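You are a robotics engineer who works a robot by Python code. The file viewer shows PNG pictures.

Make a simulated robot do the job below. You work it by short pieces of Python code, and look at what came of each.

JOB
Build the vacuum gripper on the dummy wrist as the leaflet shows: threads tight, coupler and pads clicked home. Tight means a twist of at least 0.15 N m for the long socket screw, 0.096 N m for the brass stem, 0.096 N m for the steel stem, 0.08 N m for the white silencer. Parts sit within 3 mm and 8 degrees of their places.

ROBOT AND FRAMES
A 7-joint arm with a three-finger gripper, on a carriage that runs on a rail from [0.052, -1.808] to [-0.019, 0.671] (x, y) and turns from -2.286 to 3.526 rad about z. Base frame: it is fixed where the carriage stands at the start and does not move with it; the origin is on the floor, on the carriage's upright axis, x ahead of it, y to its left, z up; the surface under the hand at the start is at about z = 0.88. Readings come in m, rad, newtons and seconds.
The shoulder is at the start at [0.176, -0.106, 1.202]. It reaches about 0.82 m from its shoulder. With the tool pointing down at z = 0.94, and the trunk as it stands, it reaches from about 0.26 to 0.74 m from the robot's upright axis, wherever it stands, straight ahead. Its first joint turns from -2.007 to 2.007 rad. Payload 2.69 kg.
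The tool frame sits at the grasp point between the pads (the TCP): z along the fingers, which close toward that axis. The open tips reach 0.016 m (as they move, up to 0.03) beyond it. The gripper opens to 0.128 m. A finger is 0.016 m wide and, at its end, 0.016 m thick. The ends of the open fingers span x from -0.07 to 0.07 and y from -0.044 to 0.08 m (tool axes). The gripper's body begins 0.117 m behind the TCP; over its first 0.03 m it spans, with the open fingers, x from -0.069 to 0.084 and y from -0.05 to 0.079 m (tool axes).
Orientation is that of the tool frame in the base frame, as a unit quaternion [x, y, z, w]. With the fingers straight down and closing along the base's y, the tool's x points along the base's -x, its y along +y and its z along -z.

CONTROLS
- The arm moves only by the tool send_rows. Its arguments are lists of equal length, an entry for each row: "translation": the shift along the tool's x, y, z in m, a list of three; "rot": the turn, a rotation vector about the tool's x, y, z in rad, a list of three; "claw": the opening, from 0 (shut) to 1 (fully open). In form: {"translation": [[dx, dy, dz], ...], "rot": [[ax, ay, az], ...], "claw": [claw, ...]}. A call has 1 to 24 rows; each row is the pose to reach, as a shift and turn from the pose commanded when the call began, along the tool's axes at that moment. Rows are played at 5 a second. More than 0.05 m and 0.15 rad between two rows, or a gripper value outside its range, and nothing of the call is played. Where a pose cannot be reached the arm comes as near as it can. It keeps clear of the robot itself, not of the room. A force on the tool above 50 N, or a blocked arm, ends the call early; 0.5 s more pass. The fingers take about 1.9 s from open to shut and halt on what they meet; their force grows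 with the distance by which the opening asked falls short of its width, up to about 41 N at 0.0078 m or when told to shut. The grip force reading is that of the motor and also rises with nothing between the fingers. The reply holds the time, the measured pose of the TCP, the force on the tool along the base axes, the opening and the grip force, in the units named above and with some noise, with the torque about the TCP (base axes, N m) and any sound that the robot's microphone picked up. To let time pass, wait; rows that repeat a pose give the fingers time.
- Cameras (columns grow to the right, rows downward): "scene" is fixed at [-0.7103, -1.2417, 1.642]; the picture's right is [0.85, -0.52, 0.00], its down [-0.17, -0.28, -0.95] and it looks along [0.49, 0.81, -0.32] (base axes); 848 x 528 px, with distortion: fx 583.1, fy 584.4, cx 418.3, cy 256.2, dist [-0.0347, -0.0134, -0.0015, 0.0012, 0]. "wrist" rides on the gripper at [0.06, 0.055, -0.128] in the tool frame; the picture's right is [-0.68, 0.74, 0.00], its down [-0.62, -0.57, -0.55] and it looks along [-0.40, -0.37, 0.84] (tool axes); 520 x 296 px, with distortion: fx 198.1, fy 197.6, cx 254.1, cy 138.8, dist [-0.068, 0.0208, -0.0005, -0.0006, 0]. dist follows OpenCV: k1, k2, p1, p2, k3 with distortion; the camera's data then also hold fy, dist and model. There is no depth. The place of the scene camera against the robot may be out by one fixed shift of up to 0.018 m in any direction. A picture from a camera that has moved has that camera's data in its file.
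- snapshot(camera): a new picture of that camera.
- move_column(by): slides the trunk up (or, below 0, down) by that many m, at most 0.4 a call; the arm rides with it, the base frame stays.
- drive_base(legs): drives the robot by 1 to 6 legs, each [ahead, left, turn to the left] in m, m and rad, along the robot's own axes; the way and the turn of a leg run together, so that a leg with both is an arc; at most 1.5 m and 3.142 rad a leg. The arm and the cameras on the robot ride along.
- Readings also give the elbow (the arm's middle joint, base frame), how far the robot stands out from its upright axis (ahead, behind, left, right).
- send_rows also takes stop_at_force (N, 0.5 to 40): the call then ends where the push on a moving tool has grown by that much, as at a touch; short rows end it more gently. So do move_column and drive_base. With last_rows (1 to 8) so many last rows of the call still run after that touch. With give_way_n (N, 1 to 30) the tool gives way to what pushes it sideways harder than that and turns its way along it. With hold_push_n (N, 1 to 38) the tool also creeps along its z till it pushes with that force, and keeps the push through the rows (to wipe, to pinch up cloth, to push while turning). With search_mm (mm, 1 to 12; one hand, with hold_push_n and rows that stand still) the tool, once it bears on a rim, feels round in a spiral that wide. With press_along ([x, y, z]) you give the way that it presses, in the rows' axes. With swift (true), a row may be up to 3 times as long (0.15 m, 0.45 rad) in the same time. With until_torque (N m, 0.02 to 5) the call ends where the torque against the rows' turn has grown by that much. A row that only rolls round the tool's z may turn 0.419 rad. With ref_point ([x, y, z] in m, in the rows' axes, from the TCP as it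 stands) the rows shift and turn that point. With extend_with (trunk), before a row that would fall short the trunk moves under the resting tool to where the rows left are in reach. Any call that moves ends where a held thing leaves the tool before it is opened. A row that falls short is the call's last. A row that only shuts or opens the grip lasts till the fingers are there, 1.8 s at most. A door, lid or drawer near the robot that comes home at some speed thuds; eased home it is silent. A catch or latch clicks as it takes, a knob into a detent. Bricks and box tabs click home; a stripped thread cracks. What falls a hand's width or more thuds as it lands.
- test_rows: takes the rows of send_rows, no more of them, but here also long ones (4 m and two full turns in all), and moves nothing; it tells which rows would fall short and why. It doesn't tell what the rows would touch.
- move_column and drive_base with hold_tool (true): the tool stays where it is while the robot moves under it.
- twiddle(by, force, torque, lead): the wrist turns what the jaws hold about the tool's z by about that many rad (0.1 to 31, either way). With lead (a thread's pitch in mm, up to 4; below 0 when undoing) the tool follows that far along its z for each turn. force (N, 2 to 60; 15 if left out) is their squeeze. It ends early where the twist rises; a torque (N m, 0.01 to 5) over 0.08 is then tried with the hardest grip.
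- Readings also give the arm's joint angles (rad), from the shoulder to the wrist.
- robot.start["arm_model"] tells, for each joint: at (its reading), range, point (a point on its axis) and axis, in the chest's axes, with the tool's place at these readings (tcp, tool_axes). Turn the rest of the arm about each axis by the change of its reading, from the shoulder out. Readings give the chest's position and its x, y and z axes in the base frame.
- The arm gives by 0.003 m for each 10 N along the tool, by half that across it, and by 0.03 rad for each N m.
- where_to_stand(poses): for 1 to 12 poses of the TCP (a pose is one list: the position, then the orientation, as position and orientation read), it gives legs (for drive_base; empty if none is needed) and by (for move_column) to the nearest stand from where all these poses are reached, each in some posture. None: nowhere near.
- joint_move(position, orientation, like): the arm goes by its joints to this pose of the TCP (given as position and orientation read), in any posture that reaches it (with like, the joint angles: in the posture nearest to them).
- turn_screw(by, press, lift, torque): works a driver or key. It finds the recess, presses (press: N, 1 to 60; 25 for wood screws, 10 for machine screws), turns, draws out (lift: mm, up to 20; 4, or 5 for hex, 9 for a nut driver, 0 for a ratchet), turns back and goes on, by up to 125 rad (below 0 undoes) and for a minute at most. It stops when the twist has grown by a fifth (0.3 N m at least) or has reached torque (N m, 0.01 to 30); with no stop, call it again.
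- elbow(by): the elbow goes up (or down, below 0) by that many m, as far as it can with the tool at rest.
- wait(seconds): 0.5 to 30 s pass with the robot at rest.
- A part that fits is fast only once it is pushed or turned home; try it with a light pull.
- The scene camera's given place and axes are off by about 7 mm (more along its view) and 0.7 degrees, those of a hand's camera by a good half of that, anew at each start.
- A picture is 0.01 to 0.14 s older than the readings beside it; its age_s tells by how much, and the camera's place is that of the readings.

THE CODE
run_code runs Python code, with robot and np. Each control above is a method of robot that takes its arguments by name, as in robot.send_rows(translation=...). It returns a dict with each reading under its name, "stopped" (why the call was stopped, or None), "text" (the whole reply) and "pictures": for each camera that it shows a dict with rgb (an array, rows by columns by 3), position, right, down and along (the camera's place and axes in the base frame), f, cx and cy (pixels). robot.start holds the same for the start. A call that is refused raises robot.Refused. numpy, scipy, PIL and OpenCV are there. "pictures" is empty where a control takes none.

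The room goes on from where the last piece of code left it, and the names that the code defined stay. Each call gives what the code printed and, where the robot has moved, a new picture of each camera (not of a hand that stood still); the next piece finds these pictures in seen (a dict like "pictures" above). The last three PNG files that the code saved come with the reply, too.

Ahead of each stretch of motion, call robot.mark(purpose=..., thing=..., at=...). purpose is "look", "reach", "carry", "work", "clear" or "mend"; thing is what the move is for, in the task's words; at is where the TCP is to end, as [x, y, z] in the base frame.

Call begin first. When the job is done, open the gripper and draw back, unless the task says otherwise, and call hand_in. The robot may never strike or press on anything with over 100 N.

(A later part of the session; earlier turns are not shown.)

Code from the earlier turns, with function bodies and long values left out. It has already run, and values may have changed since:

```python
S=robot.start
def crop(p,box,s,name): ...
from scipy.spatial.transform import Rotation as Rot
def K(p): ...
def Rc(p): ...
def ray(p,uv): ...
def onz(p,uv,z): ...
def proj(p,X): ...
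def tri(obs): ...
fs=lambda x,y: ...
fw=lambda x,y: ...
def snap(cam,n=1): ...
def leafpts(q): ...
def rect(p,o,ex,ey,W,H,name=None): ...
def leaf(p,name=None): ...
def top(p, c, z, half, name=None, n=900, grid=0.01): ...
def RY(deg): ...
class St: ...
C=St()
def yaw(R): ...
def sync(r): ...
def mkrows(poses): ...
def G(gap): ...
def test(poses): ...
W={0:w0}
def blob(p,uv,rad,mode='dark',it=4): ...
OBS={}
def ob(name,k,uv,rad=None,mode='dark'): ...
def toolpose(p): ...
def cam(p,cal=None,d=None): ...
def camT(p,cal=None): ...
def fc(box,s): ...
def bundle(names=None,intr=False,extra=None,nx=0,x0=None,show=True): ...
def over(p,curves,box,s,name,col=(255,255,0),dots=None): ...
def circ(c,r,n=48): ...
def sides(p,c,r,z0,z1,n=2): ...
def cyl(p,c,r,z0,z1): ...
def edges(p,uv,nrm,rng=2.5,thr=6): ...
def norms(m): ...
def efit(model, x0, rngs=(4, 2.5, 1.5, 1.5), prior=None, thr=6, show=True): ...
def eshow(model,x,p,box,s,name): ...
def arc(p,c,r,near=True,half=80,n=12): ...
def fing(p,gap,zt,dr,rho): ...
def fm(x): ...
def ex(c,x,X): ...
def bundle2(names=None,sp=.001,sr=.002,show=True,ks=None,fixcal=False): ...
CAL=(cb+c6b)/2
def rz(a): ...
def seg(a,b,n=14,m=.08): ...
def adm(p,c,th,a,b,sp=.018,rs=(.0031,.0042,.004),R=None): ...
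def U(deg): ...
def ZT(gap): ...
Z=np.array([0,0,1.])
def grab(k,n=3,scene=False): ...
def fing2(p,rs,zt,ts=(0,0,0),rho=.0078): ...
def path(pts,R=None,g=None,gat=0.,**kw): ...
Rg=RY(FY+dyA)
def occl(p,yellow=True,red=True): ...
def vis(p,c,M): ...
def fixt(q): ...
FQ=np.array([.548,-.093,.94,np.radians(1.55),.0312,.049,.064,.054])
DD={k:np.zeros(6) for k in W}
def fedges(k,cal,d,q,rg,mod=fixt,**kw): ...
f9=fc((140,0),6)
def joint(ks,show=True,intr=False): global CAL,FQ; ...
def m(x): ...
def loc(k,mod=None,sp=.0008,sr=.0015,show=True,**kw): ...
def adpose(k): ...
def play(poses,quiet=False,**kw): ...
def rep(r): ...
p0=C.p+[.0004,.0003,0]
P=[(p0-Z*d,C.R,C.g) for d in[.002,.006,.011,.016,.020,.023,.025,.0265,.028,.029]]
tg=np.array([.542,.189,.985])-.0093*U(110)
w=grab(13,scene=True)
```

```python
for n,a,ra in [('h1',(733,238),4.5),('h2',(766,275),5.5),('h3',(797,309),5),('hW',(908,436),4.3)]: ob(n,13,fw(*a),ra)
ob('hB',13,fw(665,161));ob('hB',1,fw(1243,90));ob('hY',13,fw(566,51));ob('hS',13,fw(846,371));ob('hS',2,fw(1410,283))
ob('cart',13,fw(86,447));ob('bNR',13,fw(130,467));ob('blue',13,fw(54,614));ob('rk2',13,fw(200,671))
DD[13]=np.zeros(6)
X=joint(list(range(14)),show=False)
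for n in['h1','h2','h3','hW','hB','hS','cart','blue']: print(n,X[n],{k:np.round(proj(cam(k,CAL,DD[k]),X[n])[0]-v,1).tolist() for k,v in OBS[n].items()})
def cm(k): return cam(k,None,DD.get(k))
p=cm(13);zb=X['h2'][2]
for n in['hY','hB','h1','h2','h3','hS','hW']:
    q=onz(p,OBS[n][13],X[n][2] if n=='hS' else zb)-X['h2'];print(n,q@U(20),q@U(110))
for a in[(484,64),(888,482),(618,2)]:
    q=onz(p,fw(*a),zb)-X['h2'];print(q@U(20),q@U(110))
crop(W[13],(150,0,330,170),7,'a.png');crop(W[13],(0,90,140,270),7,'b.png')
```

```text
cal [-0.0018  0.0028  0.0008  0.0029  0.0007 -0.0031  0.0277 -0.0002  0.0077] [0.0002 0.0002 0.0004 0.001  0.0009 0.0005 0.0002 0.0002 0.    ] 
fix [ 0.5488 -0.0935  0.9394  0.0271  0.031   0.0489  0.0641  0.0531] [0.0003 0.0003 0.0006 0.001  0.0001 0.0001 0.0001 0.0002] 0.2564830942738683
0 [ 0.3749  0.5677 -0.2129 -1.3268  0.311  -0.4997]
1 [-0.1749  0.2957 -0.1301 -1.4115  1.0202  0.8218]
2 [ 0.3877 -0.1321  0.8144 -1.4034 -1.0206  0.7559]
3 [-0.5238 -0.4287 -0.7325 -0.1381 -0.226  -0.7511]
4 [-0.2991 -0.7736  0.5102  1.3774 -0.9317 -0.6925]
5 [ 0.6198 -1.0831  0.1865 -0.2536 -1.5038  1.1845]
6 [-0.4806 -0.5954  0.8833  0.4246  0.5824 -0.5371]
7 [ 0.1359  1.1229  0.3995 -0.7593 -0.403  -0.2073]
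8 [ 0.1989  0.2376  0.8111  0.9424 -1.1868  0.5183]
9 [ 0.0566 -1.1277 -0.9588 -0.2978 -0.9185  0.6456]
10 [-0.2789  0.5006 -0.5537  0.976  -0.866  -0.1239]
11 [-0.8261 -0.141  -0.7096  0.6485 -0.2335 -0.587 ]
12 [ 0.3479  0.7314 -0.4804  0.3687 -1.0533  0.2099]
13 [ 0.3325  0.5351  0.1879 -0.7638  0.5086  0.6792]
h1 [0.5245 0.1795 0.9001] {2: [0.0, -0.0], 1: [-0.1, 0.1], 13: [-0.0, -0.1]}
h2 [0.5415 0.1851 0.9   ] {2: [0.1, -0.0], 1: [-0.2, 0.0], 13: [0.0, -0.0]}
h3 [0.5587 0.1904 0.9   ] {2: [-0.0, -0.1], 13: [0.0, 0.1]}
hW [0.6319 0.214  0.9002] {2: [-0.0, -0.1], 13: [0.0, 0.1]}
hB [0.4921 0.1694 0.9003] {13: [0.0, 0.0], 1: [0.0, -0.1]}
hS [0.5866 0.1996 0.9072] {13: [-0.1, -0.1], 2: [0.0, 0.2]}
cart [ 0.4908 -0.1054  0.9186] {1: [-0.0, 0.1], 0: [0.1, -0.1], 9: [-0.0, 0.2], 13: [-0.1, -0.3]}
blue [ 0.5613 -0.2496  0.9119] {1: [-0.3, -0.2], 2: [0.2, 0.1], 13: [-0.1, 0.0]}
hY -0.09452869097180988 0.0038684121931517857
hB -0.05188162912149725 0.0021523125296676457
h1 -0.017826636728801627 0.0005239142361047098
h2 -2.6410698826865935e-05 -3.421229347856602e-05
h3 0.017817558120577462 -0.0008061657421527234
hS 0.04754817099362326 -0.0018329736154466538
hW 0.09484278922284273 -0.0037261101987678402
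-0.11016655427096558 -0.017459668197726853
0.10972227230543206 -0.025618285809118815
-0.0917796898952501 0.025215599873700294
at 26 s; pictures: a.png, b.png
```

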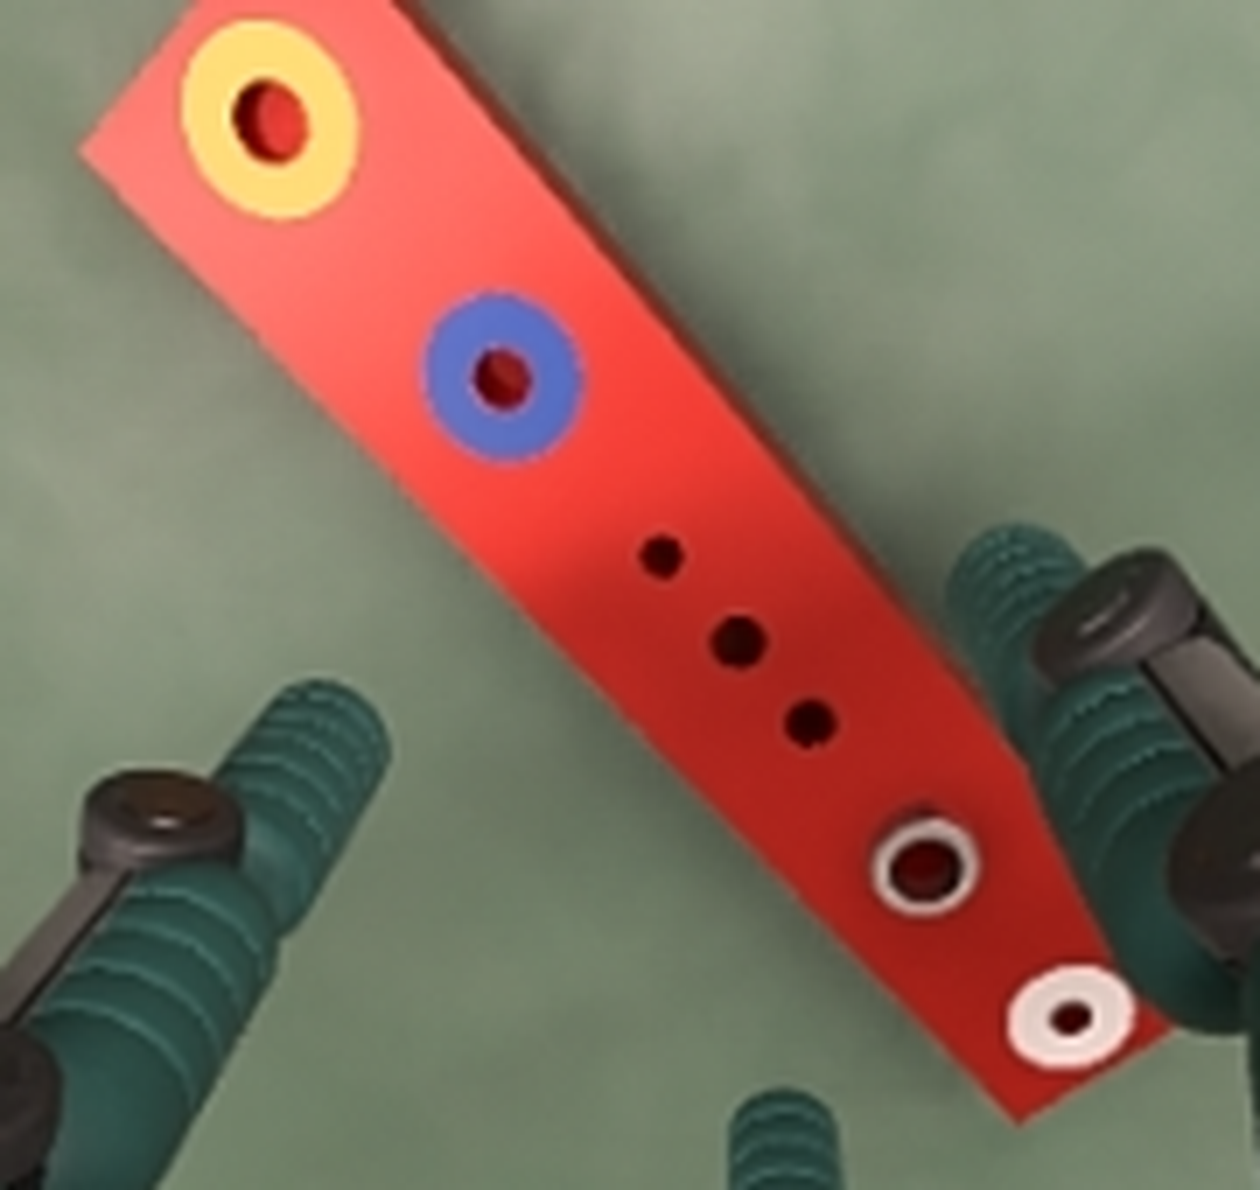

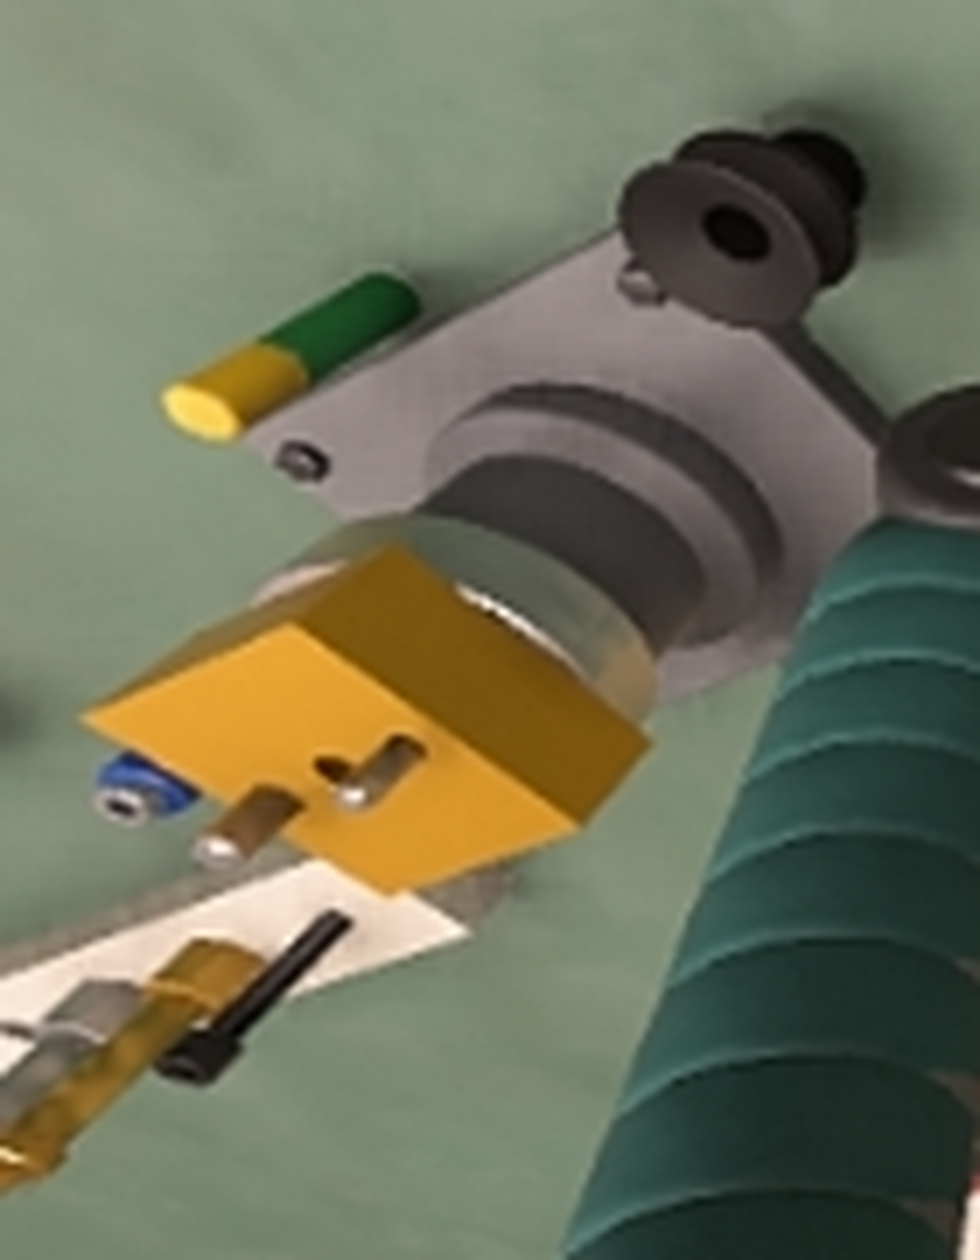

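```python
BP=dict(Y=.095,B=.052,S=-.048,Wh=-.095)
def barc(a=.0215,b=.11,rY=.012,rB=.012,rW=.012,full=True):
    cs=[np.array(v) for v in[(-a,-b,0),(-a,b,0),(a,b,0),(a,-b,0)]]
    o=[seg(cs[i],cs[(i+1)%4],(30,8)[i%2],(.02,.1)[i%2]) for i in range(4)]
    o+=[circ([0,BP['Y'],0],rY,24),circ([0,BP['B'],0],rB,24),circ([0,BP['Wh'],0],rW,24)]
    if full:o+=[circ([0,s*.018,0],r,14) for s,r in zip((1,0,-1),(.003,.0042,.004))]
    return o
def barm(p,c,R,**kw): return [(p,np.array(c)+q@R.T) for q in barc(**kw)]
p=cm(13)
def m(x): return barm(p,x[:3],rz(x[3]),a=x[4],b=x[5],rY=x[6],rB=x[7],rW=x[8])
xr=efit(m,[*X['h2'],np.radians(107.7),.0215,.11,.012,.012,.012],rngs=(2.5,1.5,1.2));by=np.degrees(xr[3])-90;print(by)
eshow(m,xr,W[13],(150,0,330,170),6,'a.png')
BK=dict(a=xr[4],b=xr[5],rY=xr[6],rB=xr[7],rW=xr[8])
rr=(2*xr[4]+.016)/1.5;gB=2*(rr-.008)
tg=np.array([xr[0],xr[1],.9125])-(rr-.008-xr[4])*U(by+90);print(tg,gB)
r=play(path([tg+Z*.03,tg+Z*.008],RY(by),v=.025,blend=.015))
r=play(path(tg,v=.005),stop_at_force=6)
w=grab(14)
def barpose(k,x0,p=None,tilt=False):
    p=p or cam(k)
    def m(x): return barm(p,x[:3],(Rot.from_rotvec([x[4],x[5],0]).as_matrix() if tilt else np.eye(3))@rz(x[3]),**BK)
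    x=efit(m,np.r_[x0[:4],[0,0] if tilt else []],rngs=(4,2,1.2,1.2));print('yaw',np.degrees(x[3]),'inhand',p['Rt'].T@(x[:3]-p['t']),yaw(p['Rt'])-np.degrees(x[3]));eshow(m,x,W[k],(100,0,420,250),4,'b.png');return x
xr=barpose(14,xr)
```

```text
fit [0.5419 0.1849 0.8992 1.8823 0.0221 0.11   0.0115 0.0113 0.0117] sd [0.0001 0.     0.0002 0.0006 0.0001 0.0001 0.0001 0.0001 0.0001] med px 0.1 n 173
17.84872147183559
[0.545  0.1753 0.9125] 0.0643127641422856
t 27.3 pos [0.5464, 0.1732, 0.9194] yaw 17.83 z [-0.0036 -0.0026 -1.    ] F [0.6, 1.4, -0.1] T [-0.01, 0.01, 0.01] gap 0.0802 gf 0.0 J [-0.236, -0.152, 0.805, 1.904, -0.131, 0.506, -0.049] STOP: None
t 28.1 pos [0.5444, 0.173, 0.9118] yaw 17.83 z [-0.0017 -0.0023 -1.    ] F [-0.5, 0.7, -0.2] T [0.04, 0.0, -0.02] gap 0.0802 gf 0.1 J [-0.237, -0.152, 0.826, 1.908, -0.126, 0.478, -0.038] STOP: None
pic 14 tool [0.5453 0.1737 0.9108] yaw 17.79 z [-0.003  -0.0016 -1.    ] err [ 0.2799 -1.6846 -1.6626] rot [-0.0016  0.0029 -0.001 ]
fit [0.5419 0.1854 0.8997 1.8819] sd [0.     0.     0.0001 0.0005] med px 0.1 n 159
yaw 107.82620119795267 inhand [-0.0004  0.0122  0.0112] -90.03431602073138
at 28 s; pictures: scene, wrist, a.png, b.png
```

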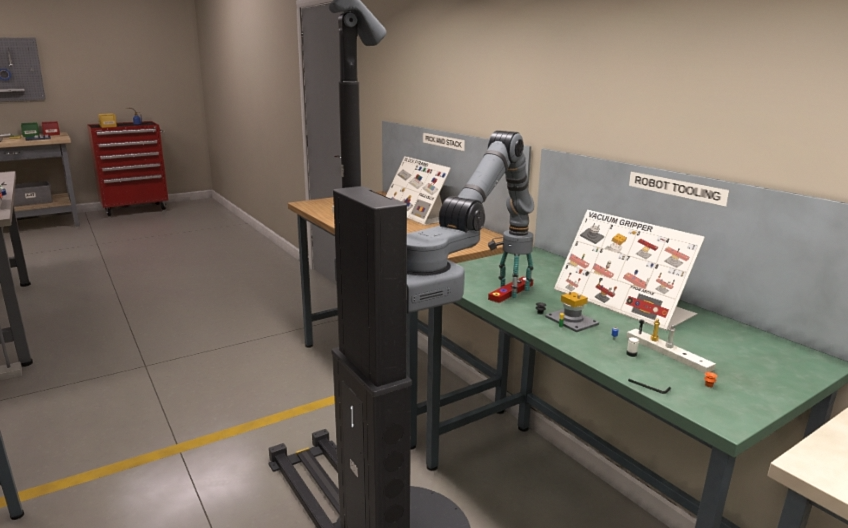

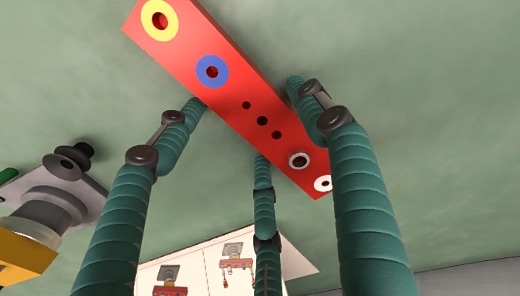

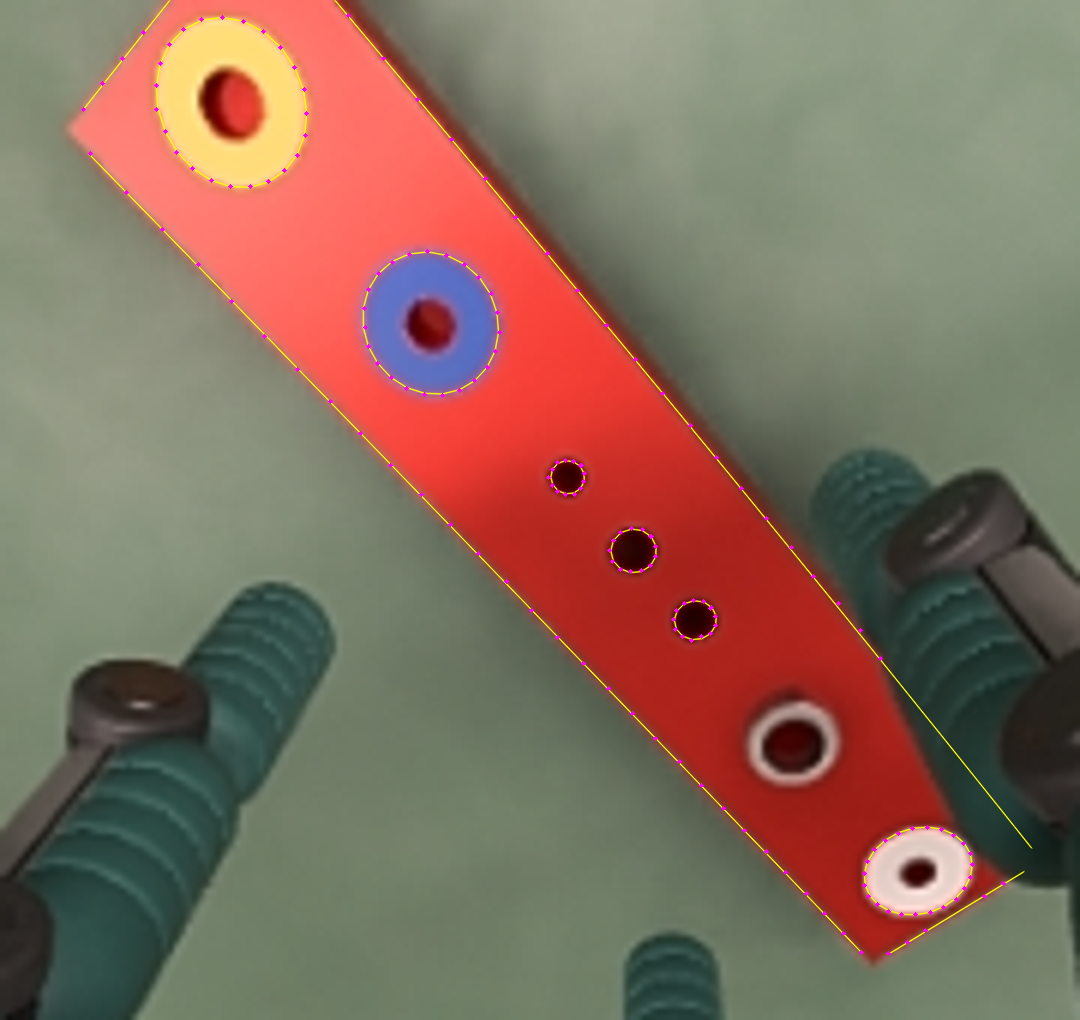

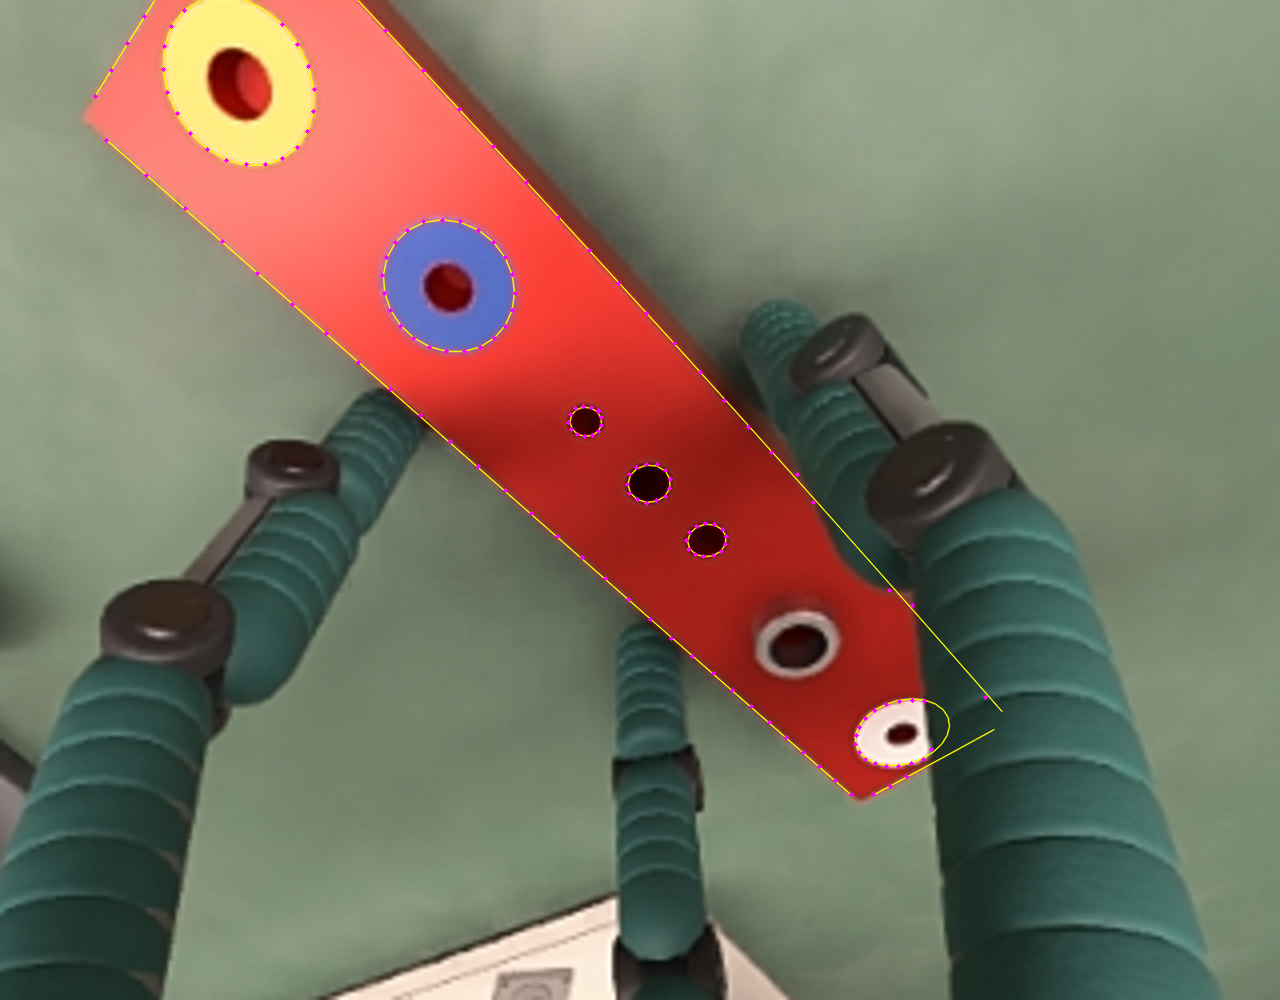

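```python
tg=C.p+.0018*U(by+90)
r=play([(tg,C.R,G(.057)),(tg,C.R,G(.057))])
w=grab(15);xr=barpose(15,xr)
offB=C.Ra.T@(xr[:3]-C.t);dyB=yaw(C.Ra)-np.degrees(xr[3])
if .060<r['finger_gap']<.067 and r['grasp_force']>15:
    FY=np.degrees(FQ[3]);Rg=RY(FY+dyB);tg=np.array([FQ[0],FQ[1],1.003])-Rg@offB
    robot.mark(purpose="carry",thing="red bar",at=(tg-Z*.022).tolist())
    r=play(path([[C.p[0],C.p[1],1.0],[.545,.05,1.045],tg+Z*.02+[0,.015,0],tg],Rg,v=.025,rr=(.15,.9),blend=.05)+[(tg,Rg,C.g)])
    w=grab(16,scene=True);xr=barpose(16,np.r_[C.t+C.Ra@offB,FQ[3]],tilt=True)
    over(cam(16),fixt(FQ),(140,0,360,190),6,'a.png');
```

```text
t 28.6 pos [0.5442, 0.1746, 0.9124] yaw 17.83 z [-0.0017 -0.0023 -1.    ] F [-0.7, -0.5, 0.9] T [0.02, 0.05, 0.01] gap 0.0642 gf 11.9 J [-0.241, -0.154, 0.826, 1.904, -0.126, 0.482, -0.037] STOP: None
pic 15 tool [0.5447 0.1759 0.9107] yaw 17.70 z [-0.0022 -0.0022 -1.    ] err [ 0.2801 -1.1834 -1.785 ] rot [-0.0022  0.0022 -0.0025]
fit [0.5418 0.1851 0.8993 1.8813] sd [0.     0.     0.0001 0.0005] med px 0.1 n 148
yaw 107.78773059353414 inhand [-0.      0.0097  0.0114] -90.08329697591549
at 29 s; pictures: scene, wrist, b.png
```

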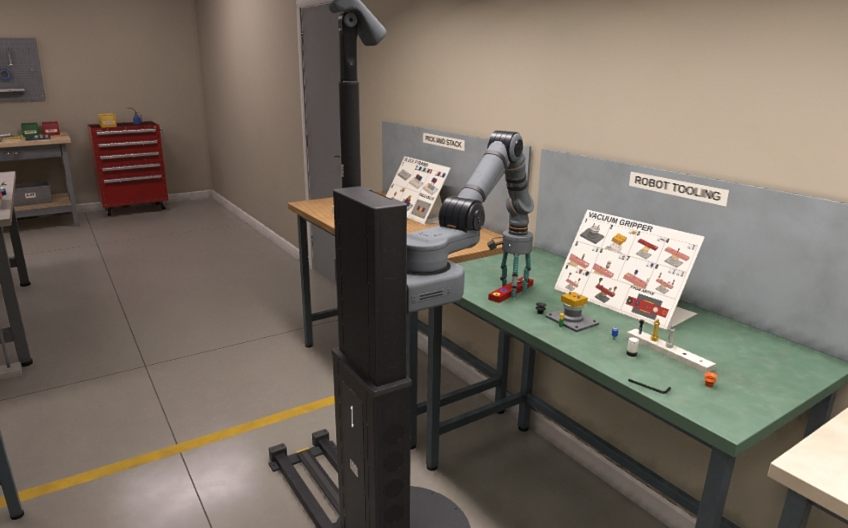

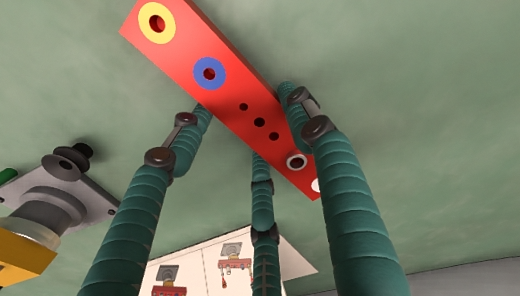

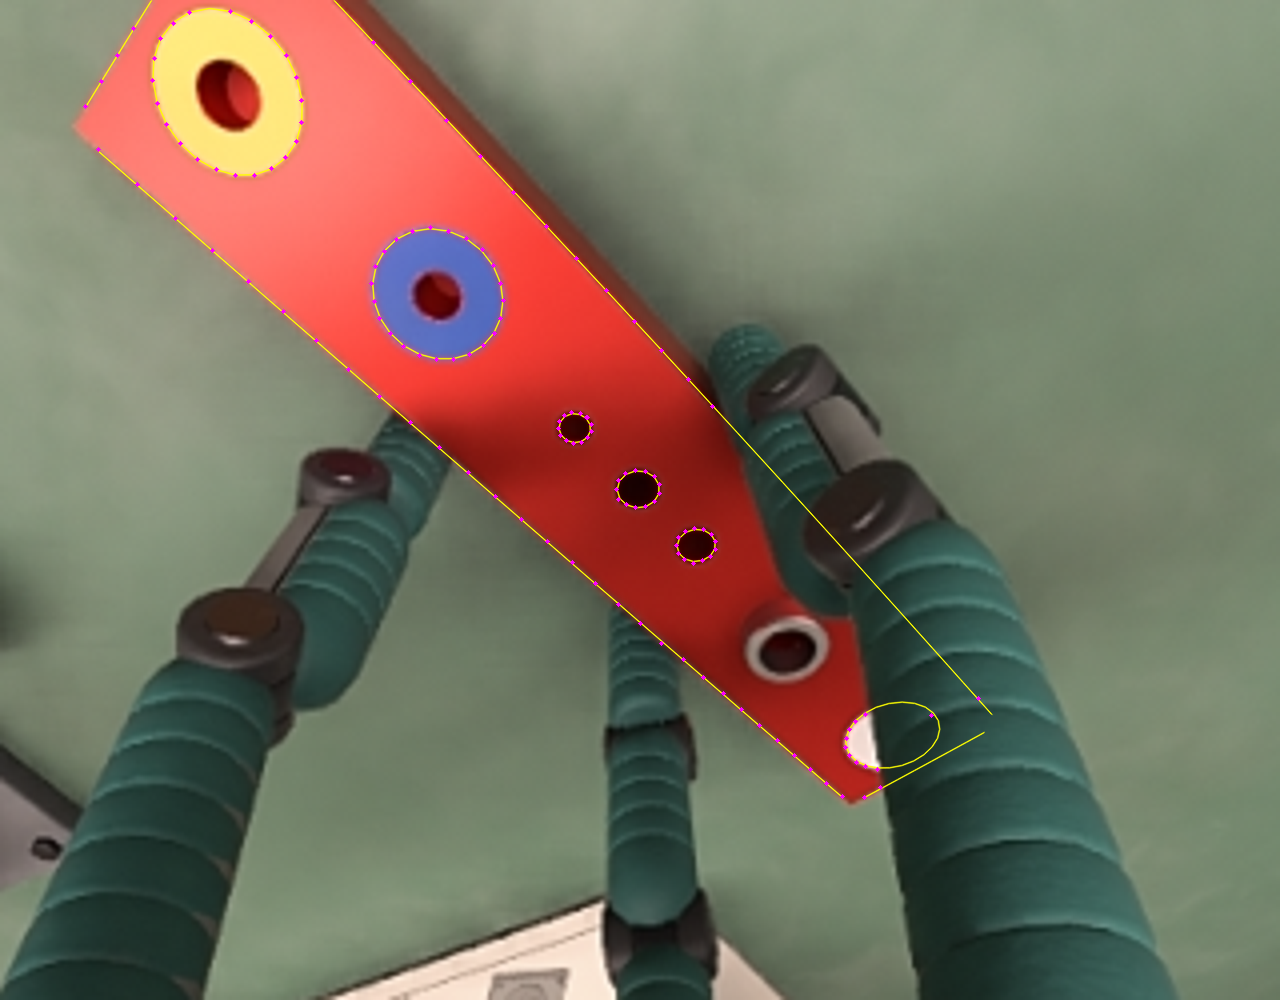

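```python
r=robot.wait(seconds=.5);C.last=r;rep(r)
if .060<r['finger_gap']<.067 and r['grasp_force']>18:
    FY=np.degrees(FQ[3]);Rg=RY(FY+dyB);tg=np.array([FQ[0],FQ[1],1.003])-Rg@offB
    robot.mark(purpose="carry",thing="red bar",at=(tg-Z*.022).tolist())
    r=play(path([[C.p[0],C.p[1],1.0],[.545,.05,1.045],tg+Z*.02+[0,.015,0],tg],Rg,v=.025,rr=(.15,.9),blend=.05)+[(tg,Rg,C.g)])
    w=grab(16,scene=True);xr=barpose(16,np.r_[C.t+C.Ra@offB,FQ[3]],tilt=True)
    over(cam(16),fixt(FQ),(140,0,360,190),6,'a.png');
```

```text
t 29.1 pos [0.5443, 0.1745, 0.9124] yaw 17.83 z [-0.0017 -0.0023 -1.    ] F [-0.3, 0.9, 0.2] T [0.01, 0.02, 0.0] gap 0.0637 gf 31.5 J [-0.241, -0.154, 0.826, 1.904, -0.126, 0.482, -0.037] STOP: None
    {'mean force': [-0.62, 0.13, -0.46]}
t 35.0 pos [0.5388, -0.0966, 1.015] yaw -88.38 z [-0.0014 -0.0014 -1.    ] F [-0.1, 0.1, -5.6] T [0.01, 0.03, -0.03] gap 0.0637 gf 31.6 J [-0.037, 0.339, 0.497, 1.988, -0.204, 0.763, 1.049] STOP: None
pic 16 tool [ 0.54   -0.0965  1.0129] yaw -88.47 z [-0.0005 -0.0025 -1.    ] err [ 0.836  -2.7076 -1.5487] rot [-0.0025  0.0005  0.0011]
fit [ 0.5496 -0.0962  1.0015  0.0284 -0.008  -0.0165] sd [0.     0.     0.0001 0.0007 0.0014 0.0051] med px 0.11 n 150
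yaw 1.6292497892214148 inhand [0.     0.0097 0.0114] -90.09690166778375
at 35 s; pictures: scene, wrist, b.png, a.png
```

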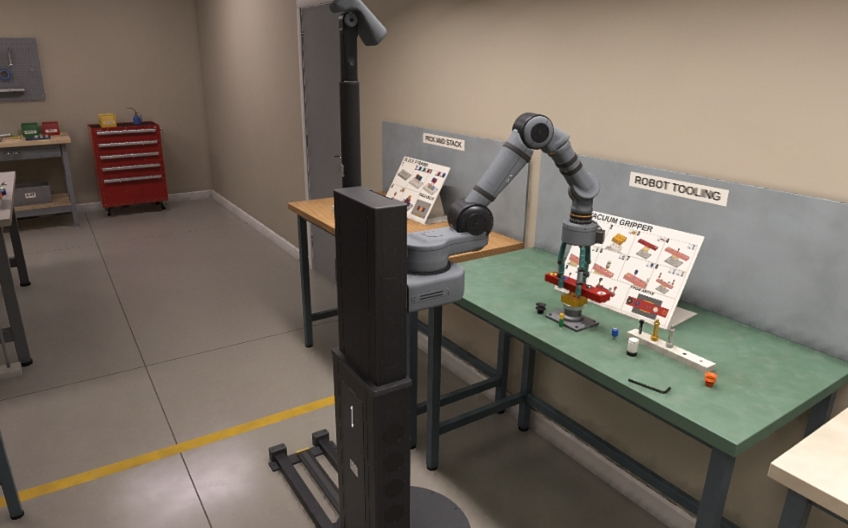

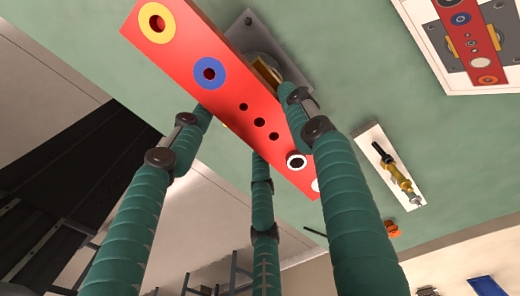

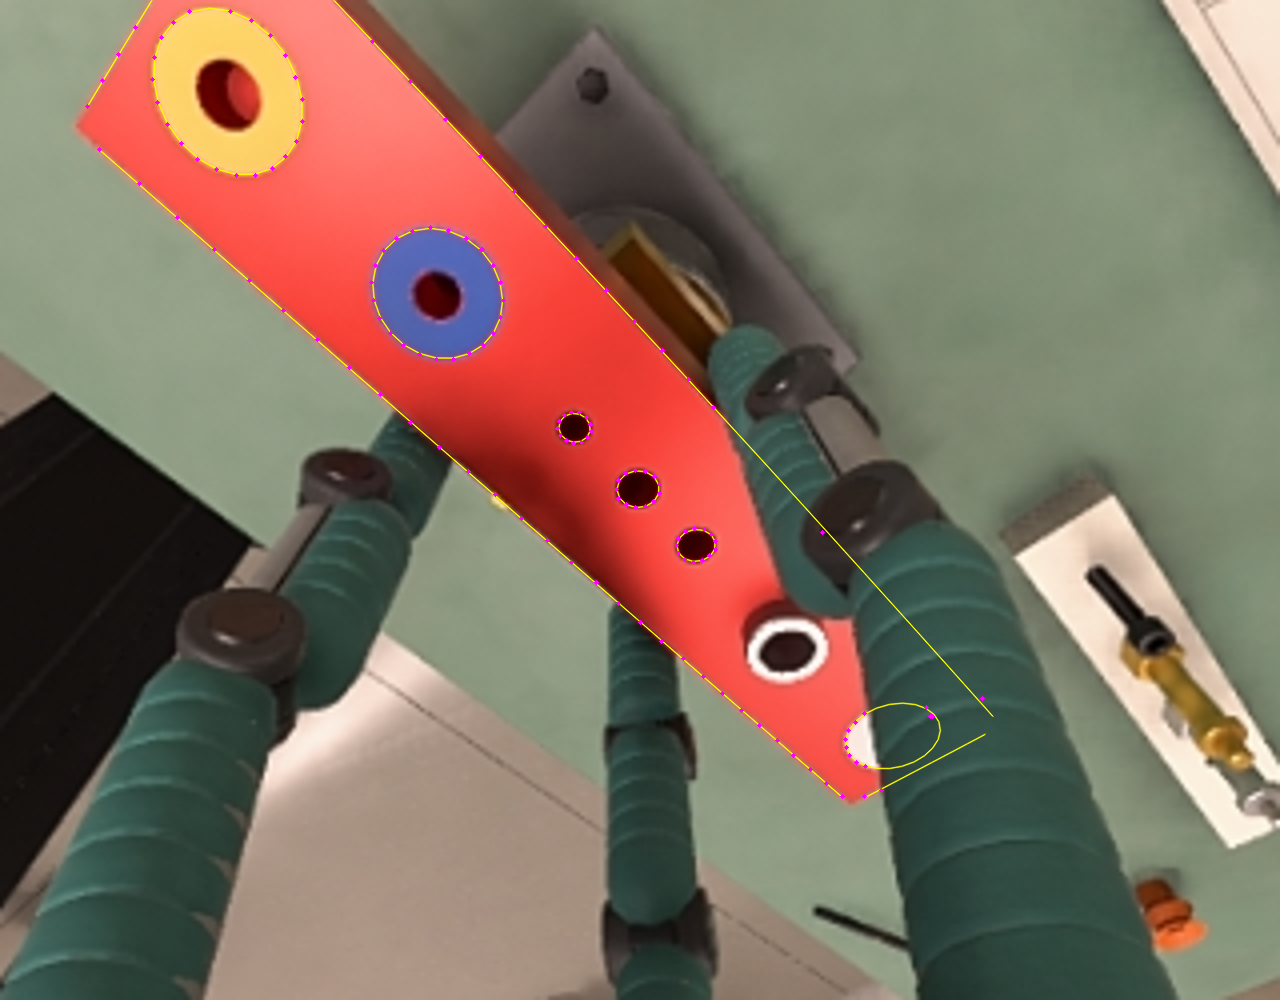

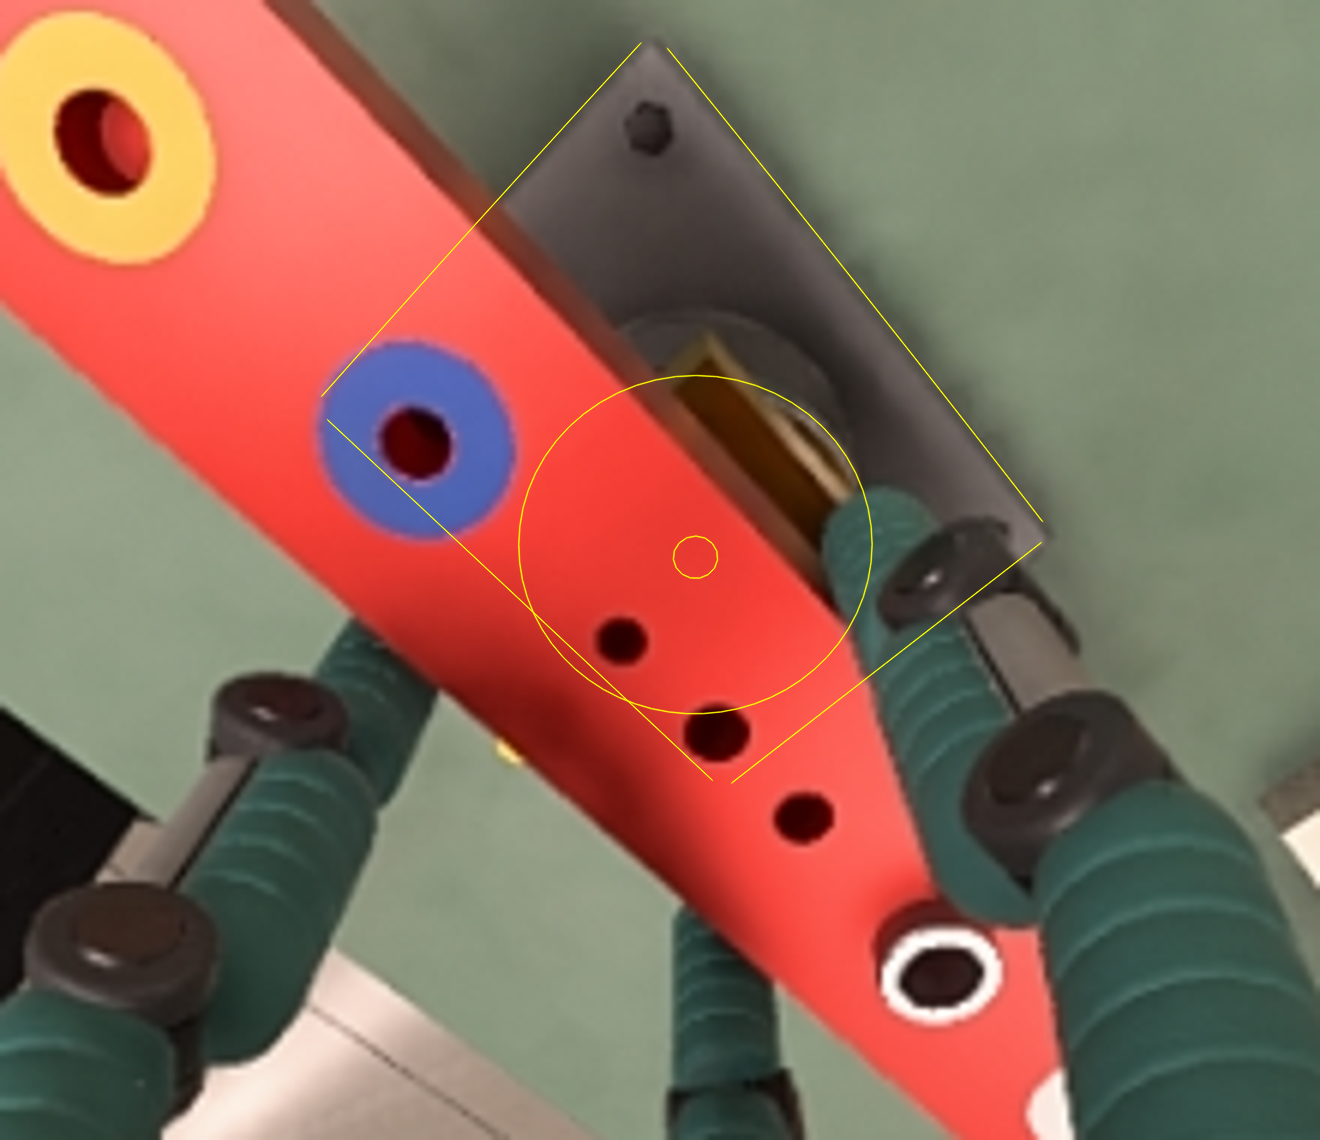

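```python
f4=fc((100,0),4)
ob('bFL',16,f9(650,128),6);ob('rk1',16,f4(1014,556));ob('rk2',16,f4(1111,495));ob('rk4',16,f4(1231,848));ob('lBR',16,(447.3,95.3));ob('rk3',16,(427,203.5))
DD[16]=np.zeros(6)
X=joint(list(range(14))+[16],show=False)
for n in['bFL','rk1','rk2','rk3','rk4','lBR']: print(n,X[n],{k:np.round(proj(cm(k),X[n])[0]-v,1).tolist() for k,v in OBS[n].items()})
p=cm(16);xr=barpose(16,xr,p);print('off',xr[:3]-FQ[:3],'err',p['t']-C.p)
def adap(q):
    c=q[:3];cs=[np.array(v) for v in[(-.028,-.028,0),(-.028,.028,0),(.028,.028,0),(.028,-.028,0)]]
    return [c+(seg(cs[i],cs[(i+1)%4],16,.03)+Z*h)@rz(q[3]).T for i in range(4) for h in(0,.02)]
over(p,fixt(FQ)+adap(FQ),(220,0,330,110),10,'a.png');crop(W[16],(340,0,520,250),5,'c.png')
```

```text
cal [-0.0018  0.0028  0.0006  0.0026  0.0008 -0.0031  0.0277 -0.0001  0.0078] [0.0002 0.0002 0.0004 0.001  0.0008 0.0005 0.0002 0.0002 0.    ] 
fix [ 0.5486 -0.0936  0.9396  0.0269  0.031   0.0489  0.0641  0.0531] [0.0003 0.0003 0.0006 0.001  0.0001 0.0001 0.0001 0.0002] 0.2562878577959811
0 [ 0.4228  0.5355 -0.2332 -1.6205  0.3613 -0.4395]
1 [-0.2225  0.3441 -0.1384 -1.7831  0.8988  0.6437]
2 [ 0.3027 -0.1712  0.7518 -1.2543 -1.3574  0.9266]
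3 [-0.6399 -0.4599 -0.7309 -0.148  -0.2524 -0.561 ]
4 [-0.4211 -0.8112  0.5145  1.3897 -0.9402 -0.5901]
5 [ 0.5448 -1.1467  0.1454 -0.2578 -1.5393  1.1687]
6 [-0.575  -0.6815  0.8619  0.4754  0.4955 -0.6614]
7 [ 0.0402  1.0323  0.3991 -0.5868 -0.5254 -0.4561]
8 [ 0.105   0.1464  0.8027  1.0542 -1.3006  0.3343]
9 [ 0.0074 -1.2336 -0.9604 -0.3385 -0.9822  0.6077]
10 [-0.3195  0.393  -0.582   0.9655 -0.9044 -0.2539]
11 [-0.8856 -0.2561 -0.7183  0.6092 -0.317  -0.6261]
12 [ 0.3089  0.6328 -0.5042  0.3468 -1.0667  0.0815]
13 [ 0.2969  0.281   0.1748 -0.5105  0.7723  0.8247]
16 [ 1.095   1.0103  0.1645  0.856  -0.4141  0.3497]
bFL [ 0.5858 -0.0387  0.8908] {1: [-0.0, -0.1], 2: [0.0, -0.2], 5: [0.1, -0.3], 6: [-0.0, 0.2], 7: [-0.0, 0.2], 8: [-0.2, 0.1], 4: [0.2, 0.0], 3: [-0.1, -0.2], 16: [-0.5, -0.2]}
rk1 [ 0.6037 -0.2571  0.8948] {1: [0.3, -0.2], 2: [-0.1, 0.4], 0: [-0.2, -0.2], 16: [0.1, 0.2]}
rk2 [ 0.6429 -0.2549  0.8963] {1: [0.3, -0.0], 2: [-0.6, -0.2], 0: [0.6, 0.0], 13: [0.3, -0.1], 16: [0.2, 0.1]}
rk3 [ 0.6507 -0.5052  0.896 ] {0: [0.1, -0.1], 1: [-0.2, -0.0], 16: [0.0, -0.2]}
rk4 [ 0.6114 -0.5063  0.8953] {0: [0.0, 0.1], 1: [0.0, -0.0], 16: [0.0, 0.0]}
lBR [ 0.7414 -0.2889  0.8839] {0: [-0.1, 0.3], 1: [0.2, 0.3], 2: [0.0, 0.0], 16: [-0.1, 0.1]}
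fit [ 0.5507 -0.0952  1.0015  0.0266] sd [0.0001 0.     0.0001 0.0006] med px 0.19 n 148
yaw 1.5247827350156966 inhand [-0.      0.0097  0.0115] -89.97244879907798
off [ 0.0021 -0.0016  0.0619] err [ 0.0019 -0.0017 -0.0014]
at 35 s; pictures: b.png, a.png, c.png
```

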